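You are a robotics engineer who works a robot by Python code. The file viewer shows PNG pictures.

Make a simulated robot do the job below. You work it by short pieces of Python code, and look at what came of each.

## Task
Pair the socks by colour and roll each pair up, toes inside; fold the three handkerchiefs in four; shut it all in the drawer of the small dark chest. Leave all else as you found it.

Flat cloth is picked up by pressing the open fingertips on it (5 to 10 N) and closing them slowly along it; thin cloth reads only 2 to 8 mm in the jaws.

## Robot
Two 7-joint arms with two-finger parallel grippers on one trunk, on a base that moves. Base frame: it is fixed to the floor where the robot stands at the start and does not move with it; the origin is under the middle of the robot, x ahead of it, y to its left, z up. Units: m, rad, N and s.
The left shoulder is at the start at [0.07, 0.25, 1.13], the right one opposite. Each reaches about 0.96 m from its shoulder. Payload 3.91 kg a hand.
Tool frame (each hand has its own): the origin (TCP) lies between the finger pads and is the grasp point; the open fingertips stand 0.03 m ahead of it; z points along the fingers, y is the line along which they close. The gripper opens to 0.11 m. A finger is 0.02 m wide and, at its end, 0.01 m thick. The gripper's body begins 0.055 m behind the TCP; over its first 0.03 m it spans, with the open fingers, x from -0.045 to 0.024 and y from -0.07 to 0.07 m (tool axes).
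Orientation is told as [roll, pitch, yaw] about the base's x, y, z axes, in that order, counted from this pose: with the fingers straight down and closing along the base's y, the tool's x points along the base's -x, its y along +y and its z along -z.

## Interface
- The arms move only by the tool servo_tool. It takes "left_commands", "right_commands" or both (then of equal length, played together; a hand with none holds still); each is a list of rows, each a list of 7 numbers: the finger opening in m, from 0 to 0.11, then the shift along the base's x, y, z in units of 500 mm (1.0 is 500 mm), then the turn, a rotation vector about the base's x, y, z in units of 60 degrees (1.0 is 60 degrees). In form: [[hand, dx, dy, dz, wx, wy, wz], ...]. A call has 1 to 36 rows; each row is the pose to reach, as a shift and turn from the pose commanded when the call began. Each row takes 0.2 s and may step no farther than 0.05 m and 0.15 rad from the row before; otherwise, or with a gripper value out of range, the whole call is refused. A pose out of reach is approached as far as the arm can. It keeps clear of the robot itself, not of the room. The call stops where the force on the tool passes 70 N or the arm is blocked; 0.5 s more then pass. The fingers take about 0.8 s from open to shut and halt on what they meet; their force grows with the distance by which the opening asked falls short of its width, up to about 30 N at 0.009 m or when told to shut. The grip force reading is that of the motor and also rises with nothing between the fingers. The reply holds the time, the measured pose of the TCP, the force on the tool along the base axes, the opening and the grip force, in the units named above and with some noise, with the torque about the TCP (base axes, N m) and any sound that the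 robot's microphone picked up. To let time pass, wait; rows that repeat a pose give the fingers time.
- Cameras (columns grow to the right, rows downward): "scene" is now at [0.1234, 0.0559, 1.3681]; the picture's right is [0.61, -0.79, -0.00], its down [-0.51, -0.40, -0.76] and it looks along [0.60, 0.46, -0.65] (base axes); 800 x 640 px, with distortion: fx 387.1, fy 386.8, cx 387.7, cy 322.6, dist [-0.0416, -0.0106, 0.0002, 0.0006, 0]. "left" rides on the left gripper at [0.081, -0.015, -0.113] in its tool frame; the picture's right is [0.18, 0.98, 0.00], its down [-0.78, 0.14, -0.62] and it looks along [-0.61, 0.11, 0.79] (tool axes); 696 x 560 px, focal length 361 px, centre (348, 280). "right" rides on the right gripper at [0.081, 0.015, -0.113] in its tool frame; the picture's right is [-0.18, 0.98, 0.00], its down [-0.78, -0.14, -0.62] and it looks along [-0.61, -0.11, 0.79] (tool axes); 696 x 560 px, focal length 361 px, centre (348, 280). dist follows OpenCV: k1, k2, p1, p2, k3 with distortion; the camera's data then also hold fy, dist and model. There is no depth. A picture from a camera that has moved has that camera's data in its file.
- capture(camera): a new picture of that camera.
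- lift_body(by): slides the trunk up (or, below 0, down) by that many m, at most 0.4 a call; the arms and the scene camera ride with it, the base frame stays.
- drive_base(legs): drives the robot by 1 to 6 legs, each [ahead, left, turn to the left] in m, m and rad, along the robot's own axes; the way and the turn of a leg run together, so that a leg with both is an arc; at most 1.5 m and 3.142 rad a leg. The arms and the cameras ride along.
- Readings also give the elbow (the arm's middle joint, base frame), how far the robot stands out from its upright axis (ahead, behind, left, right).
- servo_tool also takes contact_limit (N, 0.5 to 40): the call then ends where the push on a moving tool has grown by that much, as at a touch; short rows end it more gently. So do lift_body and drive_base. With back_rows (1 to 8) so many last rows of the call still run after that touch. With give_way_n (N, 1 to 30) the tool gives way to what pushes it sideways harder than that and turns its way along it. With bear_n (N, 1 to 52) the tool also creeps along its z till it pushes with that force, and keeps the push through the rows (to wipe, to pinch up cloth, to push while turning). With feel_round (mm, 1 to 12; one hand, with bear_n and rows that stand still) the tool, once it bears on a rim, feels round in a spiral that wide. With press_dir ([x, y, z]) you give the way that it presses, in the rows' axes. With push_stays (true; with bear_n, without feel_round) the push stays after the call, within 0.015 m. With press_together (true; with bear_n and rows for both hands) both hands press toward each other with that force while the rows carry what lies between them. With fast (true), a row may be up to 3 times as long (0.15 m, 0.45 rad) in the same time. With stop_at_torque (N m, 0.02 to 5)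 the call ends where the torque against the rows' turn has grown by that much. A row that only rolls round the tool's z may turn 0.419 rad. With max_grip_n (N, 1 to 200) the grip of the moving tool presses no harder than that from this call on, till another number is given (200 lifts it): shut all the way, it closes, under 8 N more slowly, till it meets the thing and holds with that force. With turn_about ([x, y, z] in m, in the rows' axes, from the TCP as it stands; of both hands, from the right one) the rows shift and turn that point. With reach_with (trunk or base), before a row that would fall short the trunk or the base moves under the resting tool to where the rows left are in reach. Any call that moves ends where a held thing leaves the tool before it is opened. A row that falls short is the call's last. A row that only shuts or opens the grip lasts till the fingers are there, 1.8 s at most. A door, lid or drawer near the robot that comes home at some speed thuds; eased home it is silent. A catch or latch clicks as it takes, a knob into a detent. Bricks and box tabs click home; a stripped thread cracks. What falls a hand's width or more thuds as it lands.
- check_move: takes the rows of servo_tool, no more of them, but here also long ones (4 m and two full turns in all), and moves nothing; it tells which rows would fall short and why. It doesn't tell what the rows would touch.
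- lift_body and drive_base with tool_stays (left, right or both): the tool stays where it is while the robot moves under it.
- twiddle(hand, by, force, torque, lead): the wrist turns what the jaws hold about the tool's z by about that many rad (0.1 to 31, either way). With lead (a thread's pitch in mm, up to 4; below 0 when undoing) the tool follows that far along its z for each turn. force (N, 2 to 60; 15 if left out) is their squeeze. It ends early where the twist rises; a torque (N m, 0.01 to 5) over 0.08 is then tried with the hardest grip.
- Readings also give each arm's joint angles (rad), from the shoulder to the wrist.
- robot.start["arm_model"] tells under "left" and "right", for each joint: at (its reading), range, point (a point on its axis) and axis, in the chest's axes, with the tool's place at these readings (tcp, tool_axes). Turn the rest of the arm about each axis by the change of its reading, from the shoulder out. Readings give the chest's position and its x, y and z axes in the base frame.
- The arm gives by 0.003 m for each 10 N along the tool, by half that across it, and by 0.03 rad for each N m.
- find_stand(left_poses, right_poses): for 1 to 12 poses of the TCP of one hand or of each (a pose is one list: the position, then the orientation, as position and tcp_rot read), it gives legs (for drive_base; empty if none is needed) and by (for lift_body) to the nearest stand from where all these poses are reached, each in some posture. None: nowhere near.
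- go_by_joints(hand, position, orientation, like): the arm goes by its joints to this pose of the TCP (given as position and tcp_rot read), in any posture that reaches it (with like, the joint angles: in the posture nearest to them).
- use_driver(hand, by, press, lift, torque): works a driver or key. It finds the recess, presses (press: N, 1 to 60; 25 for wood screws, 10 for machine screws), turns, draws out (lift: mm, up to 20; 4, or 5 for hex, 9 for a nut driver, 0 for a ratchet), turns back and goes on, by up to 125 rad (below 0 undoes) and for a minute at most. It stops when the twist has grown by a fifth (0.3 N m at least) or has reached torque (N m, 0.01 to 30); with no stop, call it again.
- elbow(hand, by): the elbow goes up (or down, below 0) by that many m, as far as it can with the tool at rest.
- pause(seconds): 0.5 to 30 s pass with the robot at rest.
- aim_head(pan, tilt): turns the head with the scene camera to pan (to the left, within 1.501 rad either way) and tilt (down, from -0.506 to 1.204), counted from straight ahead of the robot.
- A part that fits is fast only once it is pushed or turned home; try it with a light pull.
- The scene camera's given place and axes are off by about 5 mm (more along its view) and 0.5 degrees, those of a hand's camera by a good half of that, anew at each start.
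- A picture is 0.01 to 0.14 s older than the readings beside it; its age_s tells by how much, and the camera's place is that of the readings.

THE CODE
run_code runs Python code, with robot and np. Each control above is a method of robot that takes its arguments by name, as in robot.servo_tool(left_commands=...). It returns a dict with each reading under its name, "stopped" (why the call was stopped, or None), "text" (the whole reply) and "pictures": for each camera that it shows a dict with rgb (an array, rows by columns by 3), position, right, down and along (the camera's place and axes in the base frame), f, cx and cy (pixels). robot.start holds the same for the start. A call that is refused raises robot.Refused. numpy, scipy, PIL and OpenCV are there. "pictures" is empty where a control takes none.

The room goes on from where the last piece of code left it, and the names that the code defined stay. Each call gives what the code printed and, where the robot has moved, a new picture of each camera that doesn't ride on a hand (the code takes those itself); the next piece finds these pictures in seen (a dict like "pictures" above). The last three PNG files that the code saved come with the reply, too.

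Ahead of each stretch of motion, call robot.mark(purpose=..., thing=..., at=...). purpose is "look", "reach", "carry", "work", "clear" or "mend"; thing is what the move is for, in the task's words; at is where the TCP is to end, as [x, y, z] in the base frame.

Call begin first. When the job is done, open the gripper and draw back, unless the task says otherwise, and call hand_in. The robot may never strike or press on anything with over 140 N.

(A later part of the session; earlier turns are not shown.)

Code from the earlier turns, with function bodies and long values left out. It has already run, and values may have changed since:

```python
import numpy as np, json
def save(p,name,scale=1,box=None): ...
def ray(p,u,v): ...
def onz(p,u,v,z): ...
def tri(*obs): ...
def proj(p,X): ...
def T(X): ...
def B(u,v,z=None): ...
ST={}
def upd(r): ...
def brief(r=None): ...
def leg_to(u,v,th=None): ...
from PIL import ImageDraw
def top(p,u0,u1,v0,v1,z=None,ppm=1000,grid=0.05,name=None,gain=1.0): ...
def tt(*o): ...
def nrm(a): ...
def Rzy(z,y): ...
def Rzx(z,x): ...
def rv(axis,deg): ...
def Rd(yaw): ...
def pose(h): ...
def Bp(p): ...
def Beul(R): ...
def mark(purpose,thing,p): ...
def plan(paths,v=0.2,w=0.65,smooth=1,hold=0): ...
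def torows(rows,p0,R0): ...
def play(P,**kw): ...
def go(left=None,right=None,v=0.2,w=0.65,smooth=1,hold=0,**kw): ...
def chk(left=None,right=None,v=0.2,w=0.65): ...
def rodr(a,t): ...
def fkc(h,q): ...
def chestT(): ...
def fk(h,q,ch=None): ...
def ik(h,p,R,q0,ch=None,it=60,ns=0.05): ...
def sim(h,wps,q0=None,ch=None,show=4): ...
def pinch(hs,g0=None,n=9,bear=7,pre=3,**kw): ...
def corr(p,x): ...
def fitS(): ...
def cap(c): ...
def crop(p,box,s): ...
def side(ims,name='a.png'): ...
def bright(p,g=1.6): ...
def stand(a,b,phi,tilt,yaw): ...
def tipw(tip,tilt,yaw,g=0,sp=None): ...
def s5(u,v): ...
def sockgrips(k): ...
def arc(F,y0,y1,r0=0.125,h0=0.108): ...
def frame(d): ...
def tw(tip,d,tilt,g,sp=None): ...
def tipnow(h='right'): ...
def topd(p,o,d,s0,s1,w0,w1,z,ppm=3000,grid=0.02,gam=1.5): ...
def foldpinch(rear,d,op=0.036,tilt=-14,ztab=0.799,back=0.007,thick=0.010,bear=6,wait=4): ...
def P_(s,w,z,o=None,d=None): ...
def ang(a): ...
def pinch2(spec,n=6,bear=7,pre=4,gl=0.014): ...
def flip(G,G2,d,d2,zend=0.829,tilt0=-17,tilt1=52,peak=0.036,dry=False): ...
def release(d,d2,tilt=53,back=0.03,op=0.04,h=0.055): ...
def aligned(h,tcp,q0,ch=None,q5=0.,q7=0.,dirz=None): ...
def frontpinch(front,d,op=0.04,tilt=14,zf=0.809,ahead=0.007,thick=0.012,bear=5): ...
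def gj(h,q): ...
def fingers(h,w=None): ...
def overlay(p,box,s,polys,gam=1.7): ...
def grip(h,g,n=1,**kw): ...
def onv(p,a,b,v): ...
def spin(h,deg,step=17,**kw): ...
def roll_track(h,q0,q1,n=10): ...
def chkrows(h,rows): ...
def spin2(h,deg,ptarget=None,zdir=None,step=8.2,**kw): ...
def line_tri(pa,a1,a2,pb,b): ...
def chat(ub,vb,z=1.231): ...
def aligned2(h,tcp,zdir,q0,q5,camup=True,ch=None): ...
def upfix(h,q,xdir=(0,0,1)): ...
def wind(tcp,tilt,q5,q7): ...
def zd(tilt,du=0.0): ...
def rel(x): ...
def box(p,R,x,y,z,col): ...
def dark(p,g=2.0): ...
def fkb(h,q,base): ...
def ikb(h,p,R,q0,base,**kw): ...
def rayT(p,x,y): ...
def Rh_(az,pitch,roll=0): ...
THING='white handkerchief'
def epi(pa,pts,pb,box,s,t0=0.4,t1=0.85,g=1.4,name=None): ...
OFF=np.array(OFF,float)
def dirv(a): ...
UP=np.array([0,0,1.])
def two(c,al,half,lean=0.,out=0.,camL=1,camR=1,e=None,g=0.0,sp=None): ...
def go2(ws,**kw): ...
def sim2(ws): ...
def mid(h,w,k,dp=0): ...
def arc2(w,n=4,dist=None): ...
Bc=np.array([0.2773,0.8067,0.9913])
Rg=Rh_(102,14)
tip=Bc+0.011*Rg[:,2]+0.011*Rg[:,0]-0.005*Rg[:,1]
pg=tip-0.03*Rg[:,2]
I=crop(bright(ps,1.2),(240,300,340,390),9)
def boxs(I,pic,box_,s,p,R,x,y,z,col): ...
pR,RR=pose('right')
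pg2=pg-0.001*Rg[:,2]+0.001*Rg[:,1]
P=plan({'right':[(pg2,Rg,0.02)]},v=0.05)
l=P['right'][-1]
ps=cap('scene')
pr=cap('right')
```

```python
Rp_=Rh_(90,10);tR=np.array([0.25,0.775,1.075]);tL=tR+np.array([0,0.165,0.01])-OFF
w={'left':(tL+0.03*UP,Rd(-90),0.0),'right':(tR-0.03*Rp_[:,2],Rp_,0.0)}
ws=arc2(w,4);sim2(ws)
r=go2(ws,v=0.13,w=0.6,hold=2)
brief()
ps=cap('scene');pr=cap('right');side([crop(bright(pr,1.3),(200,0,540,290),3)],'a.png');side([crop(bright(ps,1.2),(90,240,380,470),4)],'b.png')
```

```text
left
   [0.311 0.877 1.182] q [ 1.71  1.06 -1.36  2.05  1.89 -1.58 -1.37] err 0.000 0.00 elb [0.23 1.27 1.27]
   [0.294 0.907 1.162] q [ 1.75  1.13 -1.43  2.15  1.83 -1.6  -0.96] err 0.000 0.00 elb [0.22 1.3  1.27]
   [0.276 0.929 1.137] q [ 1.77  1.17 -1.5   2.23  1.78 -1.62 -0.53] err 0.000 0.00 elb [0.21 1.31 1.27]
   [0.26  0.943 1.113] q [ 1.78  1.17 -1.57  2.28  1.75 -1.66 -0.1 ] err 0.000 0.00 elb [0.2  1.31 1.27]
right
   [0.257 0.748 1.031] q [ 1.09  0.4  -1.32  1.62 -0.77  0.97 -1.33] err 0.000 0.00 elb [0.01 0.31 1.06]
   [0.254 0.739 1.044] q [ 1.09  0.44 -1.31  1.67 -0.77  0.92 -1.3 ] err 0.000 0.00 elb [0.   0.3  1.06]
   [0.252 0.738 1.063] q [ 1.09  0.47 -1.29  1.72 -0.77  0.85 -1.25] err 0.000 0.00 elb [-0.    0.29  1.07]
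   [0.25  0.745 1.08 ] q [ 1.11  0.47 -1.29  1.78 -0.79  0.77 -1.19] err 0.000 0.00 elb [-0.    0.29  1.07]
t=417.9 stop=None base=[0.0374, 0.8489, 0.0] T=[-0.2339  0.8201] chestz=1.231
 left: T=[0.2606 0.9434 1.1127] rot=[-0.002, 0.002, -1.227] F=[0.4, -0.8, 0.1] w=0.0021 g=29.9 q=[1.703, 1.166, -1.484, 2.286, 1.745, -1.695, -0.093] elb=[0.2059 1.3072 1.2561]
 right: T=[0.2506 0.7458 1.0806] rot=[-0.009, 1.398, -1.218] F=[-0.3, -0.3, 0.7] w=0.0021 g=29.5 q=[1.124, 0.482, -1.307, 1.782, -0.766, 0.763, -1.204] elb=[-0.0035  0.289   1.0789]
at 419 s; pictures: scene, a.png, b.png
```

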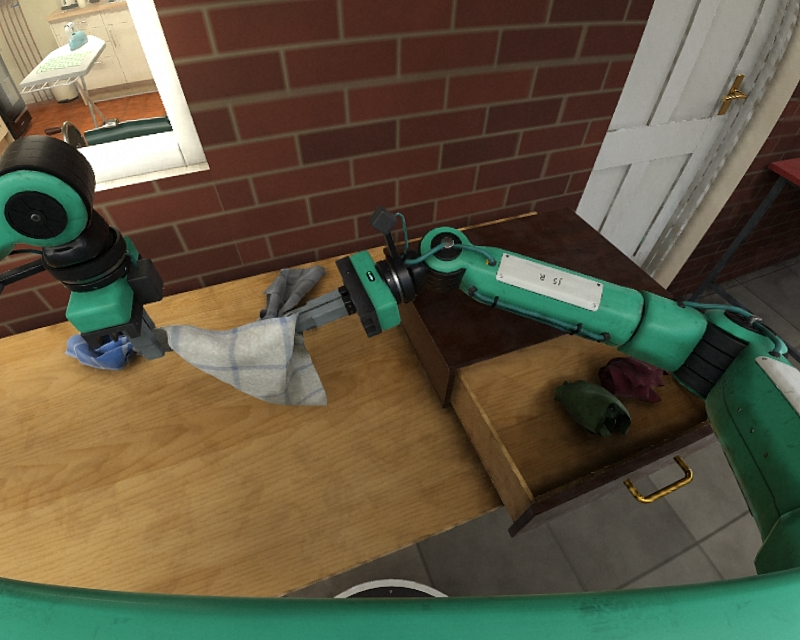

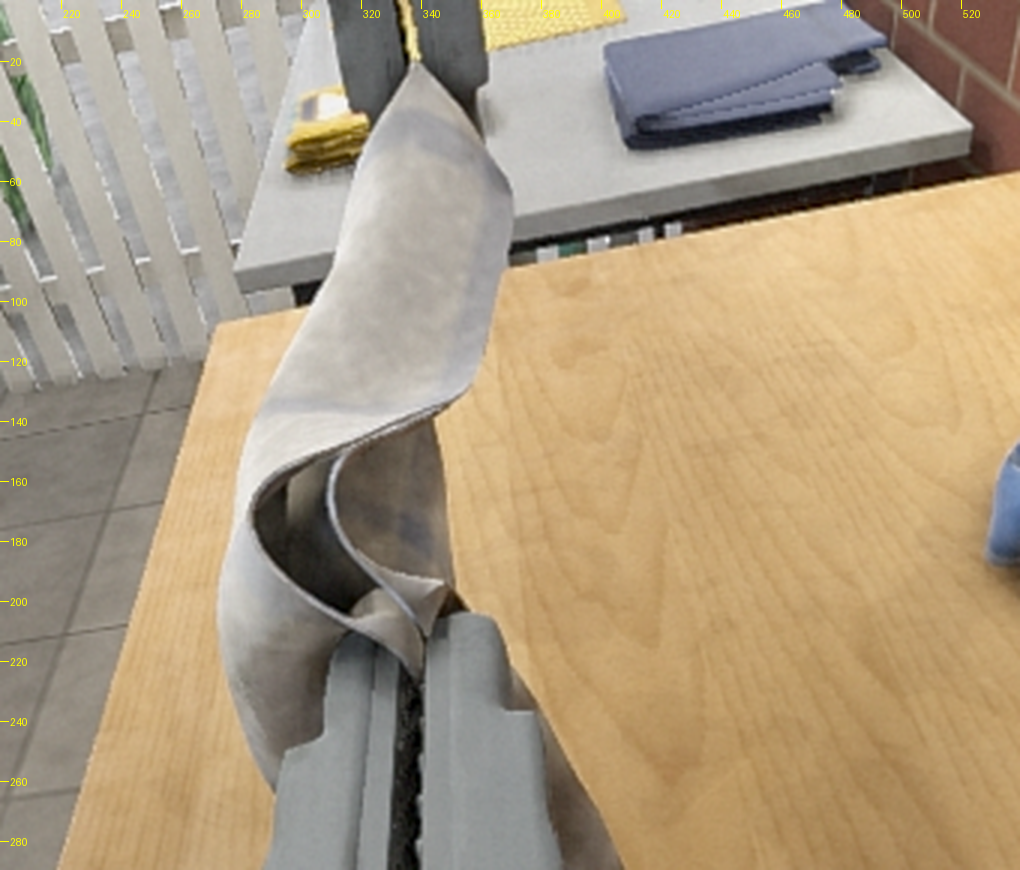

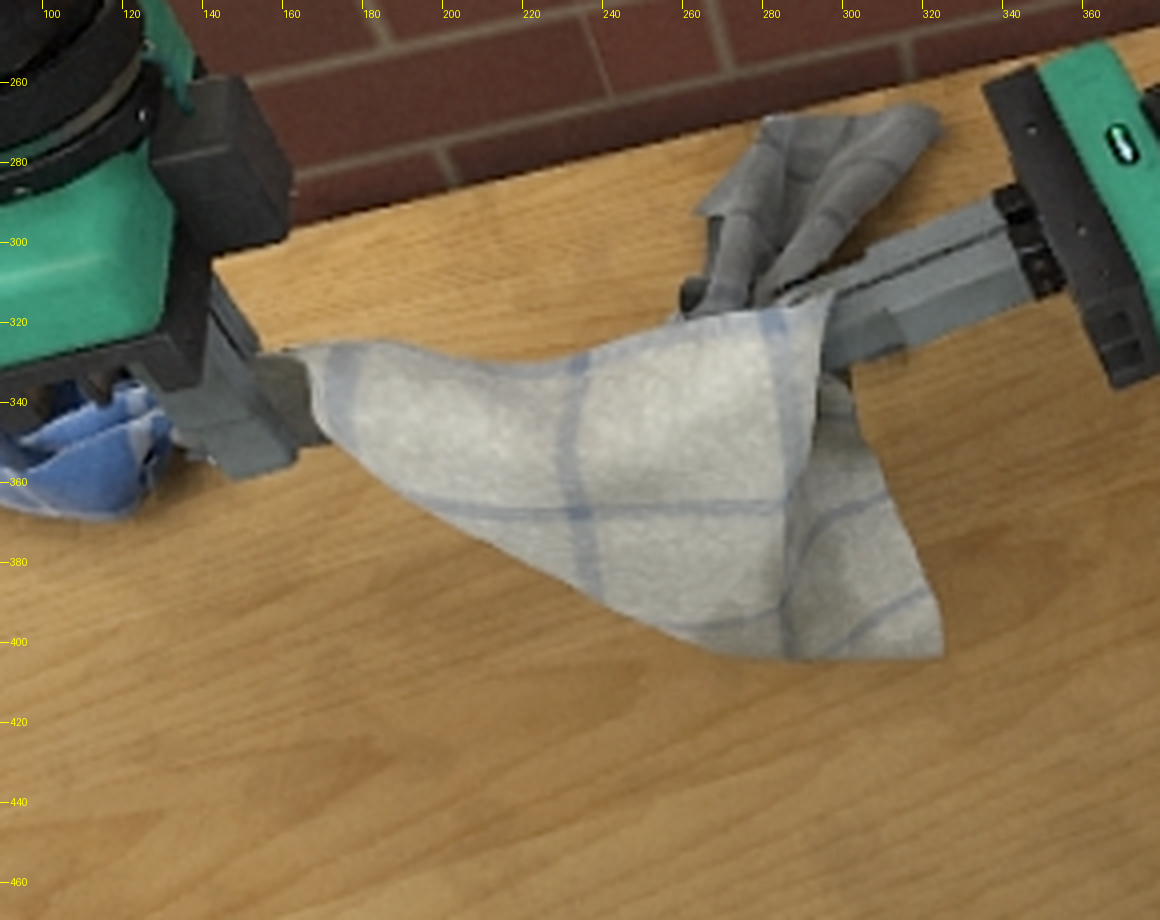

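```python
pR,RR=pose('right')
rows=[(pR-np.array([0,s,0]),RR,0.0) for s in (0.008,0.016,0.024,0.03,0.035,0.039)]
r=play({'right':rows},max_grip_n=3)
brief()
ps=cap('scene');pr=cap('right');side([crop(bright(pr,1.3),(240,0,460,260),3.5),crop(bright(ps,1.2),(120,280,380,470),3.5)],'a.png')
```

```text
t=420.0 stop=None base=[0.0374, 0.8489, 0.002] T=[-0.2339  0.8201] chestz=1.231
 left: T=[0.2605 0.9426 1.1131] rot=[0.0, -0.001, -1.228] F=[1.4, -3.8, -0.2] w=0.0021 g=30.3 q=[1.702, 1.166, -1.482, 2.286, 1.745, -1.691, -0.094] elb=[0.2059 1.3072 1.2561]
 right: T=[0.2493 0.7079 1.0812] rot=[-0.014, 1.398, -1.232] F=[-1.0, 2.7, 0.4] w=0.0024 g=3.8 q=[1.103, 0.55, -1.269, 1.785, -0.738, 0.826, -1.236] elb=[-0.0248  0.2711  1.078 ]
at 421 s; pictures: scene, a.png
```

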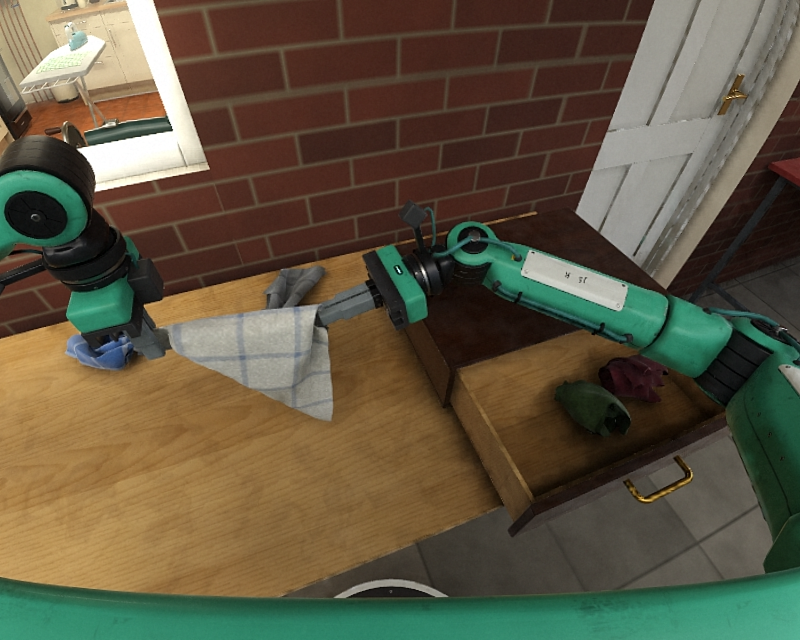

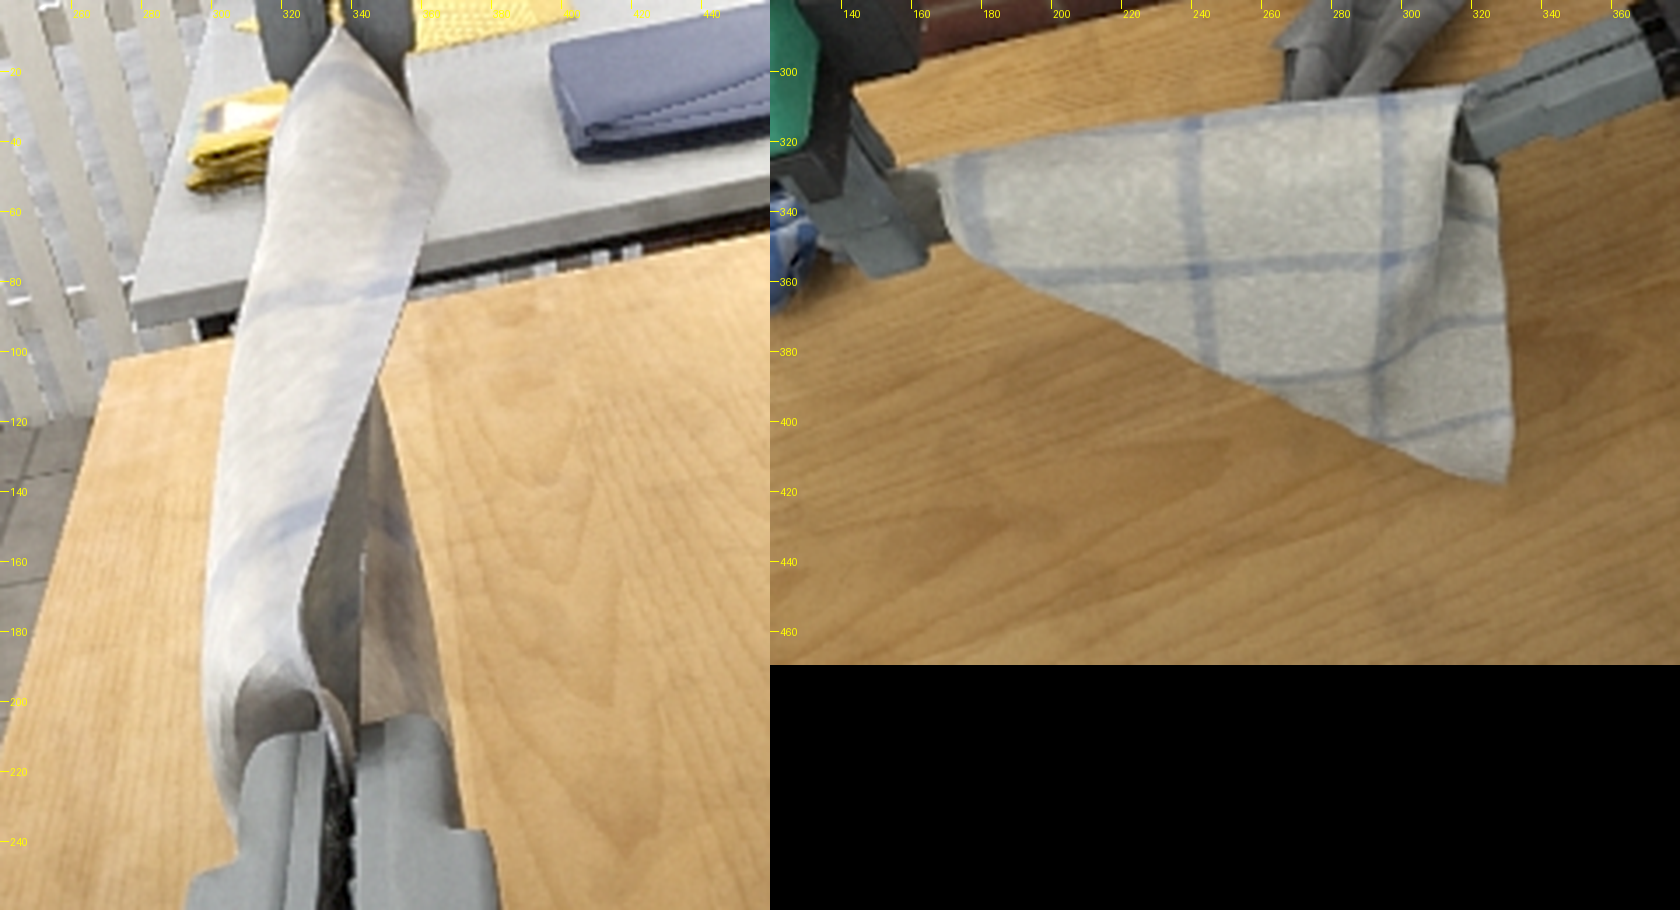

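```python
pR,RR=pose('right')
rows=[(pR-np.array([0,s,0]),RR,0.0) for s in (0.002,0.004,0.006,0.008,0.008,0.008)]
r=play({'right':rows},max_grip_n=2)
brief()
ps=cap('scene');pr=cap('right');side([crop(bright(pr,1.3),(240,0,460,260),3.5),crop(bright(ps,1.2),(120,280,380,470),3.5)],'a.png')
```

```text
t=422.0 stop=None base=[0.0374, 0.8489, 0.002] T=[-0.2339  0.8201] chestz=1.231
 left: T=[0.2607 0.943  1.1131] rot=[0.0, 0.0, -1.228] F=[0.7, -1.8, -0.5] w=0.0021 g=29.9 q=[1.703, 1.166, -1.484, 2.286, 1.745, -1.693, -0.094] elb=[0.2059 1.3072 1.2561]
 right: T=[0.2503 0.6992 1.0802] rot=[-0.016, 1.398, -1.236] F=[-0.9, 1.2, 0.6] w=0.0021 g=3.7 q=[1.098, 0.562, -1.258, 1.778, -0.73, 0.843, -1.244] elb=[-0.0295  0.2674  1.0781]
at 422 s; pictures: scene, a.png
```

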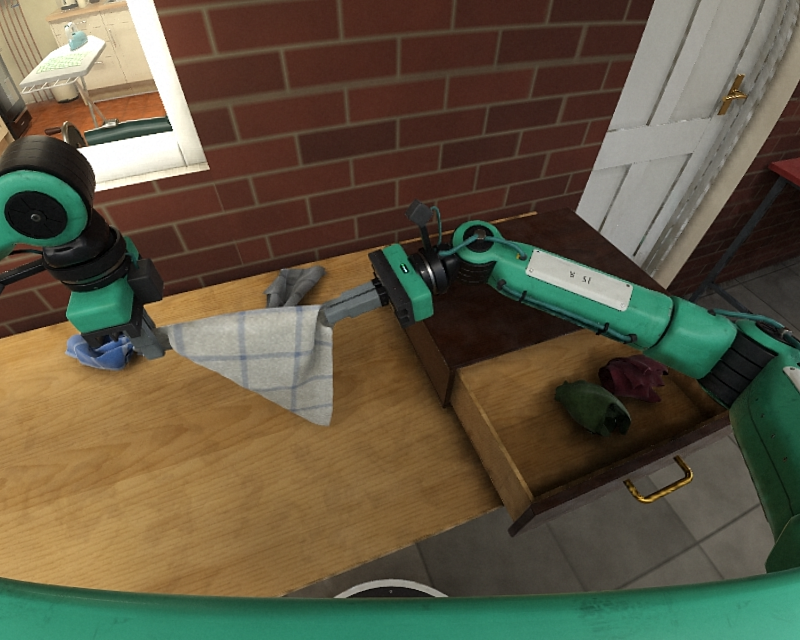

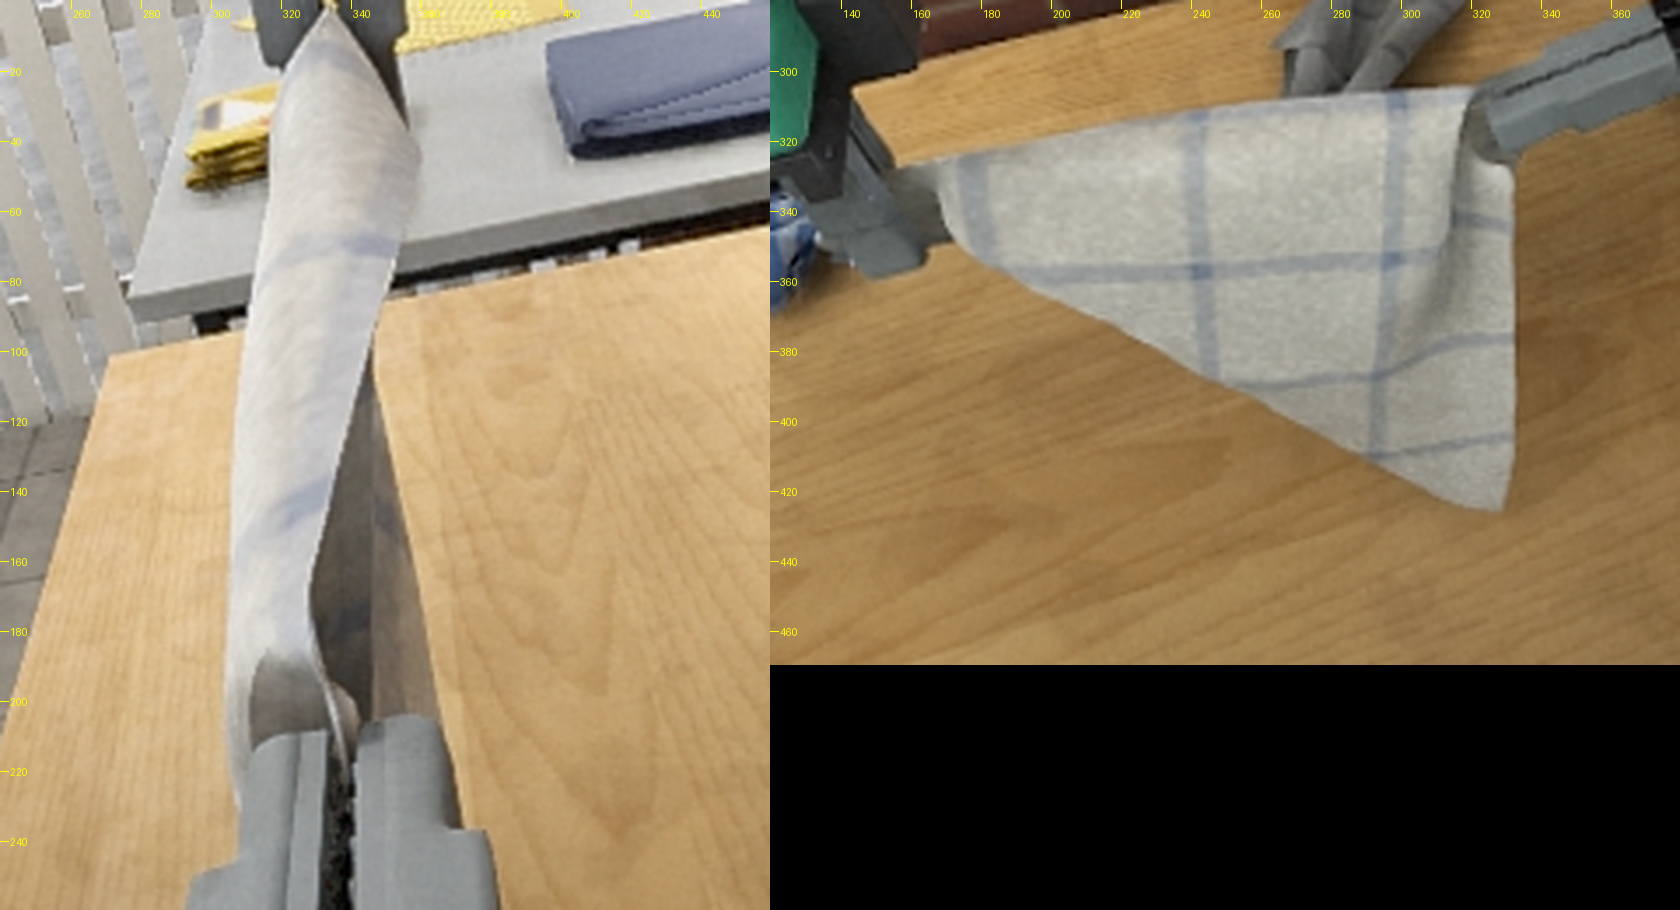

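```python
pR,RR=pose('right')
rows=[(pR-np.array([0,s,0]),RR,0.0) for s in (0.002,0.004,0.0055,0.007,0.007,0.007)]
r=play({'right':rows})
brief()
ps=cap('scene');pr=cap('right');side([crop(bright(pr,1.3),(240,0,460,260),3.5),crop(bright(ps,1.2),(120,280,380,470),3.5)],'a.png')
```

```text
t=423.3 stop=None base=[0.0374, 0.8489, 0.002] T=[-0.2339  0.8201] chestz=1.231
 left: T=[0.2604 0.9433 1.1128] rot=[-0.002, 0.002, -1.228] F=[0.8, -0.7, 0.0] w=0.0021 g=29.6 q=[1.703, 1.166, -1.484, 2.286, 1.745, -1.695, -0.093] elb=[0.2059 1.3072 1.2561]
 right: T=[0.2497 0.6915 1.0811] rot=[-0.014, 1.396, -1.234] F=[-0.5, -0.2, 0.4] w=0.0018 g=2.6 q=[1.096, 0.576, -1.251, 1.778, -0.723, 0.857, -1.25] elb=[-0.0341  0.2639  1.0789]
at 425 s; pictures: scene, a.png
```

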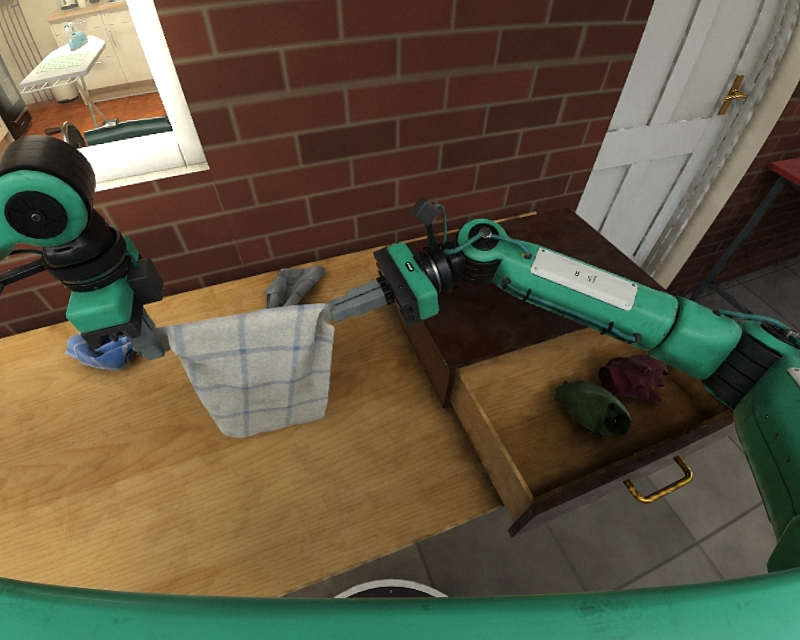

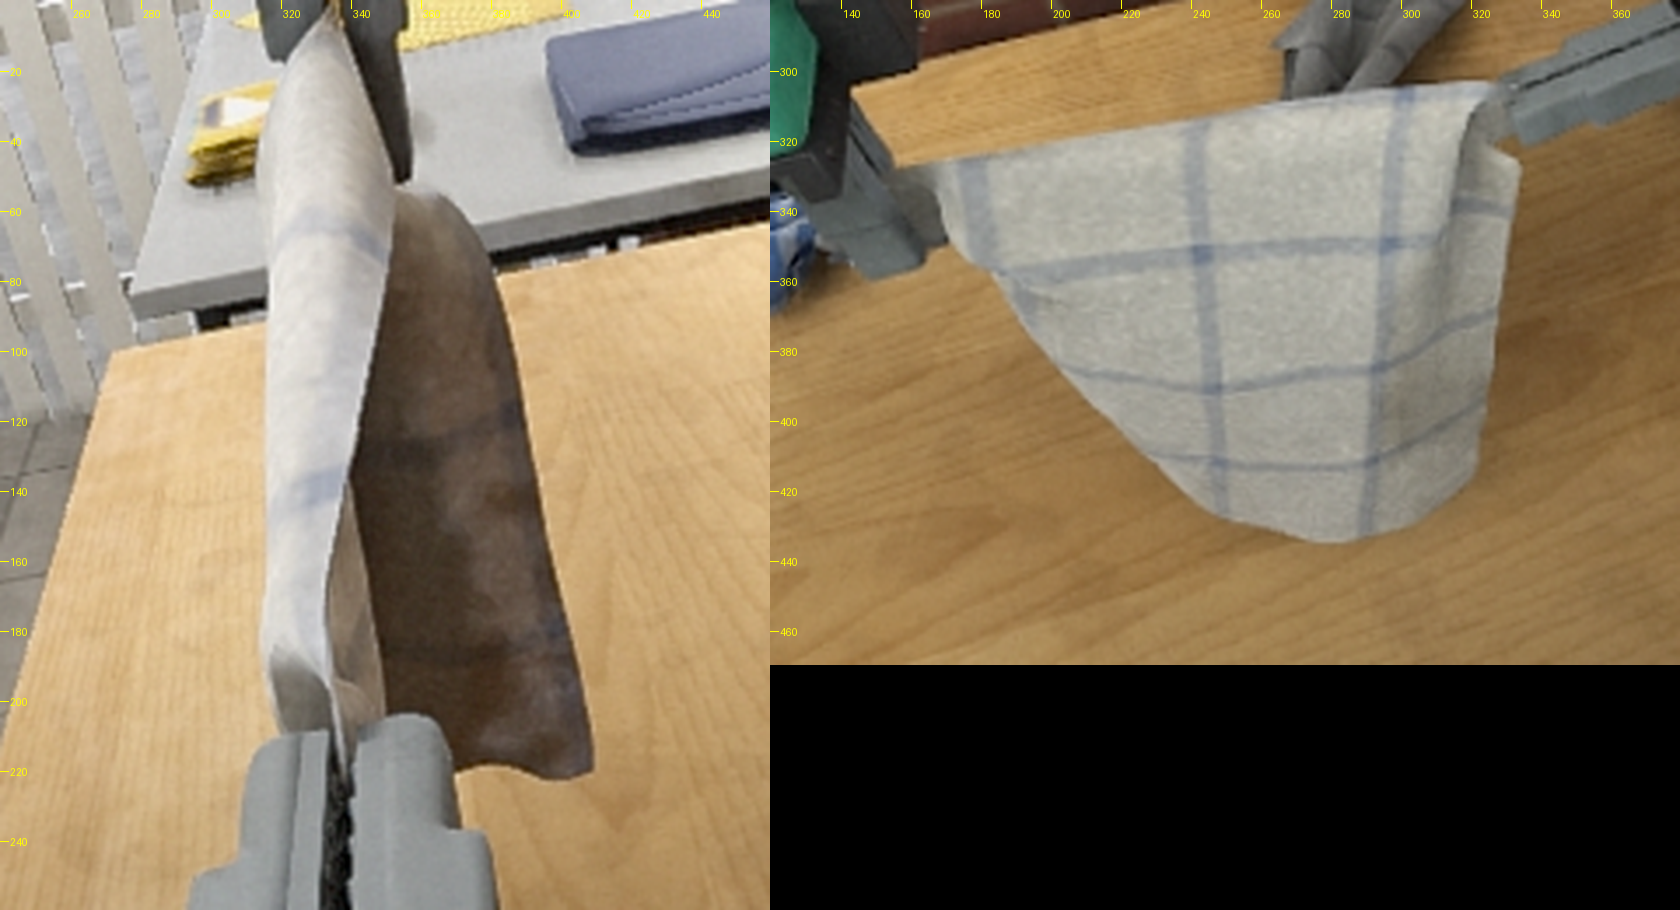

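```python
def onu(p,x,y,u):
    o,dd=rayT(p,x,y);return o+dd*(u-o[0])/dd[0]
for nm,(x,y) in dict(s1=(176,326),s2=(240,316),s3=(300,305),x22=(243,350),x32=(297,349),x23=(246,391),x24=(247,412),bot2=(248,427),bot3=(290,433),rb=(322,413),fingerL=(153,327)).items(): print(nm,np.round(onu(ps,x,y,0.25),3))
print(np.round(tipnow('left')+OFF,3),np.round(tipnow('right'),3))
```

```text
s1 [0.25  0.901 1.124]
s2 [0.25  0.831 1.113]
s3 [0.25  0.76  1.104]
x22 [0.25  0.845 1.052]
x32 [0.25  0.779 1.022]
x23 [0.25  0.867 0.962]
x24 [0.25  0.881 0.907]
bot2 [0.25  0.892 0.863]
bot3 [0.25  0.834 0.798]
rb [0.25 0.77 0.83]
fingerL [0.25  0.923 1.131]
[0.25  0.94  1.085] [0.25  0.721 1.076]
at 425 s; pictures: none, as the robot has not moved
```

```python
def two(c,al,half,lean=0.,out=0.,camL=1,camR=1,e=None,g=0.0,sp=None,yawL=0.,yawR=0.,leanL=None,dL=0,dR=0):
    a=dirv(al);e=dirv(al-90) if e is None else e;W={}
    for h,s,cam,yw,ln,dd in(('left',1,camL,yawL,lean if leanL is None else leanL,dL),('right',-1,camR,yawR,lean,dR)):
        R=rv(UP,yw)@Rzx(-UP,a*cam);R=rv(np.cross(UP,e),ln)@rv(np.cross(UP,a*s),out)@R
        tip=np.array(c,float)+s*half*a-(OFF if h=='left' else 0)+dd
        W[h]=(tip-0.03*R[:,2],R,g)+((sp,) if sp else ())
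    return W
al=60;e1=dirv(al-90);Pb=np.array([0.33,0.81,0.798])
w1=two(Pb+0.02*e1+0.295*UP,al,0.114,yawL=-55)
ws=arc2(w1,4);ws=[dict(left=w['left'],right=w['right']) for w in ws]
sim2(ws+[two(Pb-0.16*e1+0.12*UP,al,0.114,yawL=-55),two(Pb-0.01*e1+0.005*UP,al,0.114,yawL=-55,lean=30,leanL=0)])
r=grip('right',0.0,1,max_grip_n=26)
mark('work',THING,w1['right'][0])
r=go2(ws,v=0.13,w=0.6,hold=2)
brief()
ps=cap('scene');pr=cap('right');pl=cap('left');save(bright(pr,1.2),'a.png');save(pl,'b.png')
```

```text
left
   [0.299 0.936 1.115] q [ 1.71  1.13 -1.52  2.16  1.72 -1.69 -0.55] err 0.000 0.00 elb [0.22 1.29 1.26]
   [0.339 0.926 1.117] q [ 1.72  1.07 -1.55  2.04  1.71 -1.68 -0.99] err 0.000 0.00 elb [0.23 1.28 1.26]
   [0.377 0.915 1.119] q [ 1.73  1.01 -1.57  1.91  1.7  -1.67 -1.43] err 0.000 0.00 elb [0.24 1.26 1.27]
   [0.415 0.902 1.121] q [ 1.74  0.94 -1.59  1.77  1.69 -1.66 -1.87] err 0.000 0.00 elb [0.26 1.24 1.27]
   [0.259 0.992 0.946] q [ 1.44  1.3  -1.73  2.29  1.35 -1.38 -1.69] err 0.000 0.00 elb [0.17 1.34 1.21]
   [0.389 0.917 0.831] q [ 1.25  0.93 -1.7   1.74  1.31 -1.23 -1.83] err 0.000 0.00 elb [0.25 1.24 1.15]
right
   [0.257 0.687 1.095] q [ 1.4   0.59 -1.47  1.83 -0.95  0.81 -0.82] err 0.000 0.00 elb [-0.01  0.25  1.17]
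   [0.266 0.688 1.107] q [ 1.66  0.5  -1.62  1.83 -1.14  0.92 -0.43] err 0.000 0.00 elb [0.02 0.27 1.26]
   [0.277 0.693 1.117] q [ 1.83  0.34 -1.71  1.74 -1.21  1.14 -0.16] err 0.000 0.00 elb [0.06 0.32 1.33]
   [0.29  0.701 1.123] q [ 1.93  0.13 -1.79  1.59 -1.21  1.41 -0.02] err 0.000 0.00 elb [0.09 0.4  1.37]
   [0.134 0.791 0.948] q [ 1.7  -0.02 -1.93  1.96 -1.58  1.19  0.56] err 0.000 0.00 elb [0.13 0.45 1.28]
   [0.277 0.709 0.829] q [ 1.3   0.06 -1.81  1.16 -1.22  1.4  -0.37] err 0.000 0.00 elb [0.1  0.42 1.12]
t=430.6 stop=None base=[0.0374, 0.8489, 0.0] T=[-0.2339  0.8201] chestz=1.2315
 left: T=[0.4148 0.9014 1.1213] rot=[0.007, -0.002, -2.695] F=[0.2, -1.8, -0.4] w=0.0024 g=30.0 q=[1.663, 0.946, -1.48, 1.787, 1.662, -1.714, -1.841] elb=[0.2601 1.2372 1.2571]
 right: T=[0.2905 0.7017 1.1226] rot=[0.005, 0.003, -1.735] F=[0.0, 1.1, -0.1] w=0.0015 g=30.2 q=[1.998, 0.127, -1.866, 1.611, -1.152, 1.333, -0.037] elb=[0.0774 0.4042 1.392 ]
at 432 s; pictures: scene, a.png, b.png
```

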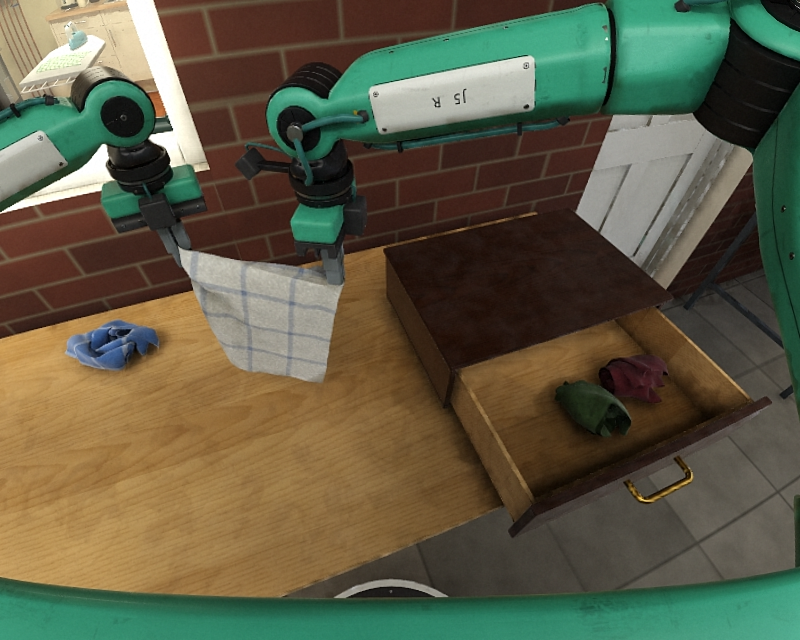

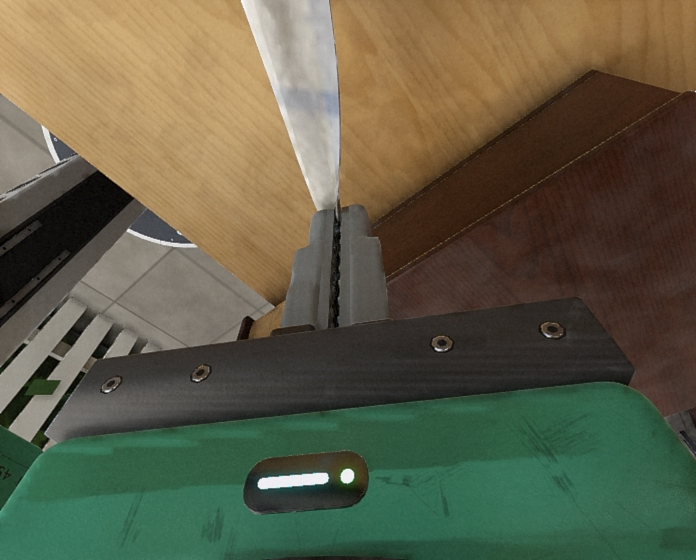

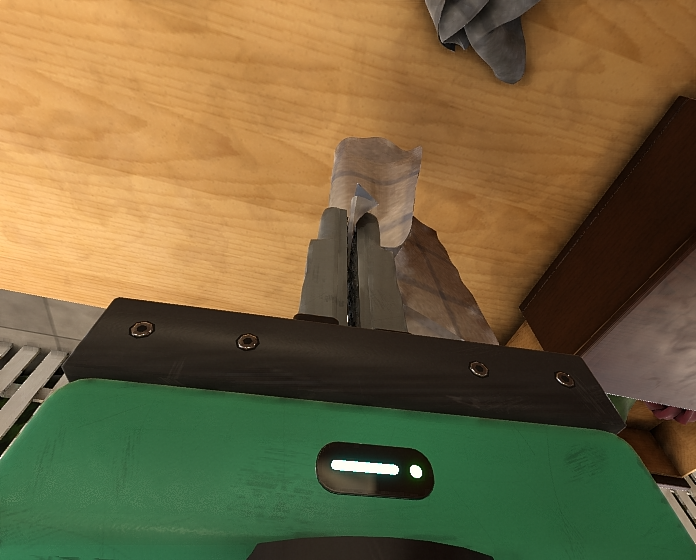

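```python
side([crop(bright(pl,1.2),(290,120,520,350),4),crop(bright(ps,1.2),(160,220,360,400),5)],'a.png')
for z in (0.82,0.84):
    print(z,[tuple(np.round(T(onz(pl,x,y,z))[:2]+OFF[:2],3)) for x,y in((421,148),(380,138),(337,142),(415,218),(435,232))])
print([tuple(np.round(T(onz(ps,x,y,0.825))[:2],3)) for x,y in((232,362),(248,371),(290,376),(322,381))])
print(np.round(tipnow('left')+OFF,3),np.round(tipnow('right'),3))
```

```text
0.82 [(np.float64(0.377), np.float64(0.803)), (np.float64(0.374), np.float64(0.852)), (np.float64(0.357), np.float64(0.897)), (np.float64(0.292), np.float64(0.776)), (np.float64(0.28), np.float64(0.742))]
0.84 [(np.float64(0.382), np.float64(0.809)), (np.float64(0.38), np.float64(0.855)), (np.float64(0.363), np.float64(0.898)), (np.float64(0.301), np.float64(0.783)), (np.float64(0.289), np.float64(0.751))]
[(np.float64(0.428), np.float64(0.911)), (np.float64(0.394), np.float64(0.883)), (np.float64(0.353), np.float64(0.808)), (np.float64(0.319), np.float64(0.753))]
[0.404 0.898 1.093] [0.291 0.702 1.093]
at 432 s; pictures: a.png
```

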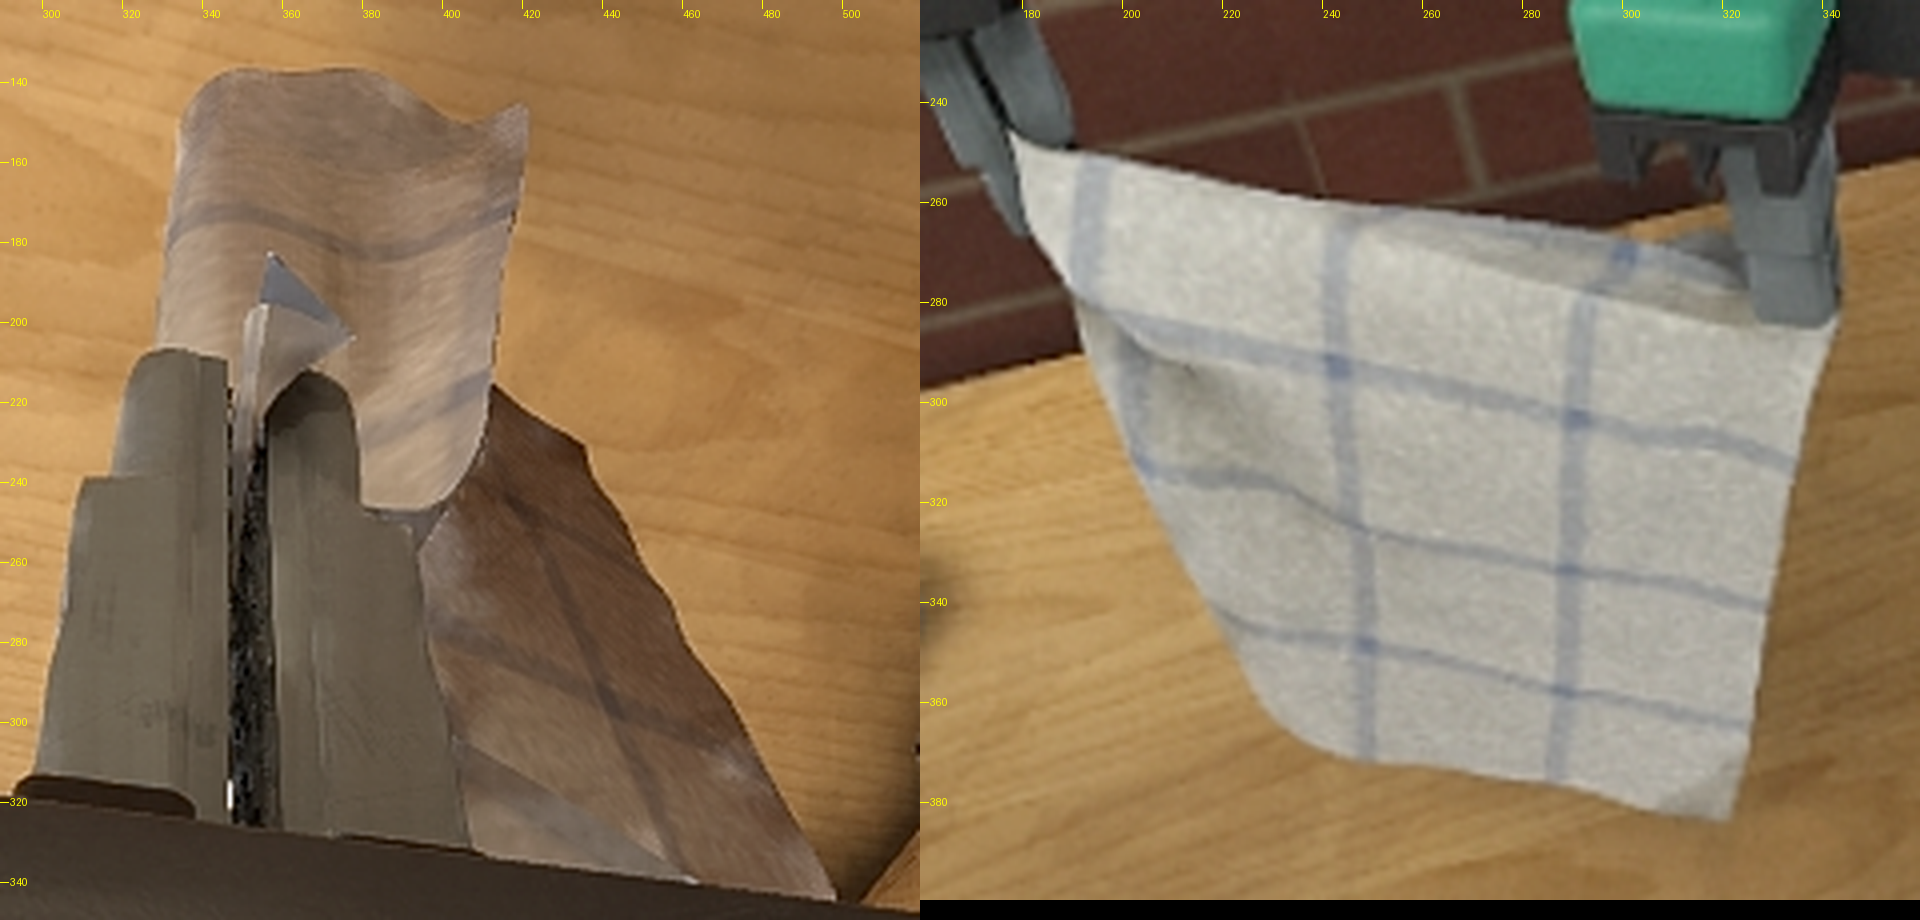

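```python
ws=[two(Pb+0.02*e1+0.295*UP,al,hf,yawL=y) for y,hf in((-10,0.111),(35,0.109),(80,0.108))]
mark('mend',THING,ws[-1]['left'][0])
r=go2(ws,v=0.13,w=0.7,hold=3)
brief()
ps=cap('scene');pr=cap('right');pl=cap('left');side([crop(bright(pl,1.2),(170,0,520,350),2.6),crop(bright(ps,1.2),(160,220,360,400),5)],'a.png')
```

```text
t=436.6 stop=None base=[0.0374, 0.8489, 0.0] T=[-0.2339  0.8201] chestz=1.2323
 left: T=[0.4107 0.8952 1.1205] rot=[-0.003, 0.0, -0.351] F=[-0.6, -4.1, -0.7] w=0.0024 g=30.0 q=[1.707, 0.935, -1.539, 1.796, 1.681, -1.686, 0.518] elb=[0.261  1.234  1.2681]
 right: T=[0.2936 0.7072 1.1235] rot=[0.002, 0.007, -1.744] F=[1.5, 3.5, 0.5] w=0.0015 g=30.4 q=[2.004, 0.112, -1.874, 1.593, -1.14, 1.325, -0.037] elb=[0.0785 0.4101 1.3949]
at 438 s; pictures: scene, a.png
```

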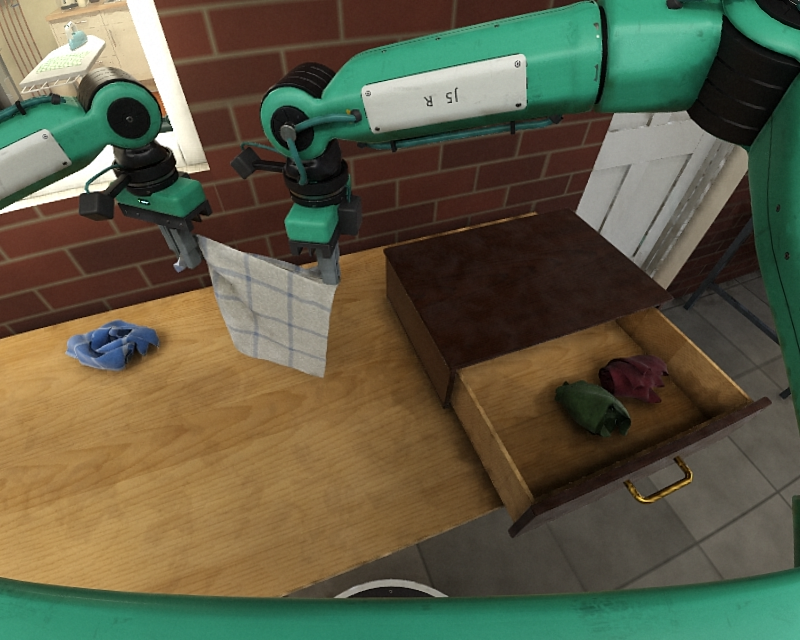

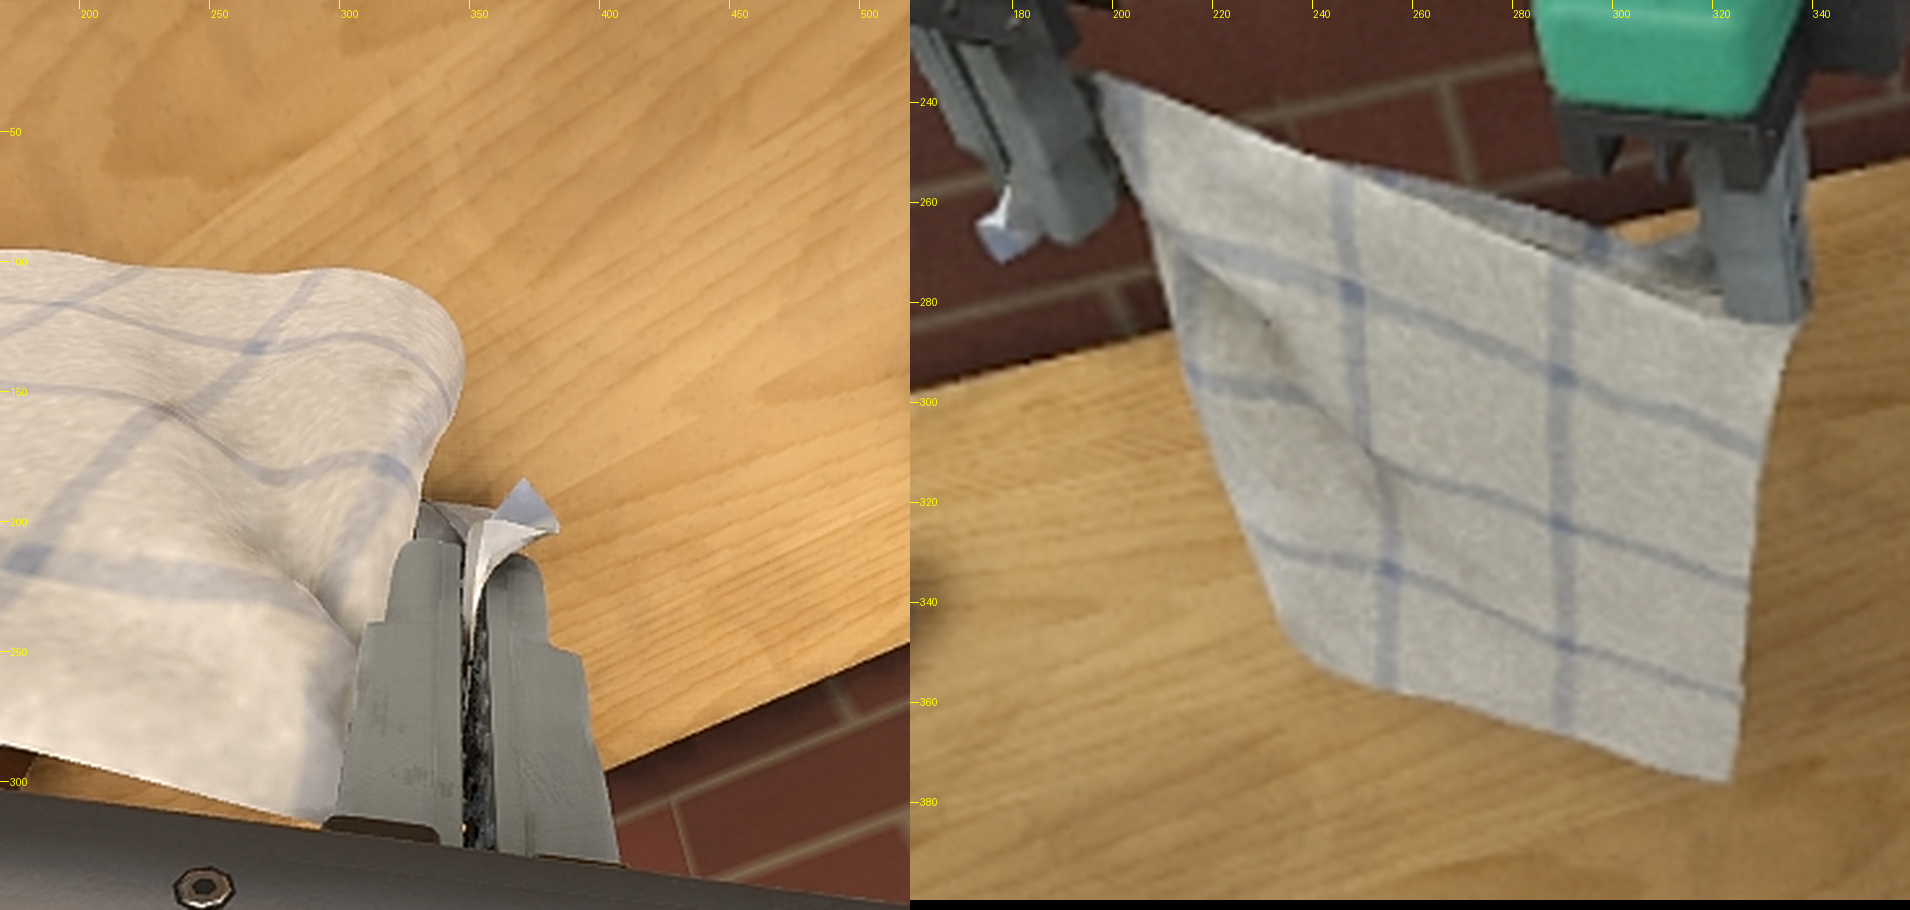

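```python
a1=dirv(al);dLz=-0.015*UP
def Wp(s,t,h,hf=0.104,**k): return two(Pb+s*e1+t*a1+h*UP,al,hf,**{'yawL':65,'dL':dLz,**k})
ws=[Wp(0.025,0.05,0.30),Wp(0.03,0.11,0.285),Wp(0.01,0.07,0.245),Wp(-0.03,0.02,0.215),Wp(-0.09,0.0,0.19)]
mark('work',THING,ws[-1]['right'][0])
r=go2(ws,v=0.11,hold=1)
brief()
ps=cap('scene');pr=cap('right');pl=cap('left');side([crop(bright(pl,1.2),(120,0,520,350),2.4),crop(bright(ps,1.2),(130,260,360,460),4.4)],'a.png')
```

```text
t=441.6 stop=None base=[0.0374, 0.8489, 0.0] T=[-0.2339  0.8201] chestz=1.2311
 left: T=[0.3158 0.9499 1.001 ] rot=[-0.005, 0.002, -0.605] F=[0.6, -0.5, 0.1] w=0.0021 g=29.9 q=[1.539, 1.159, -1.644, 2.145, 1.506, -1.491, 0.386] elb=[0.2094 1.3049 1.224 ]
 right: T=[0.1992 0.7642 1.0174] rot=[-0.002, -0.009, -1.744] F=[-0.3, -0.2, -0.3] w=0.0015 g=29.6 q=[1.941, 0.01, -1.97, 1.854, -1.29, 1.115, 0.3] elb=[0.1026 0.444  1.3691]
at 442 s; pictures: scene, a.png
```

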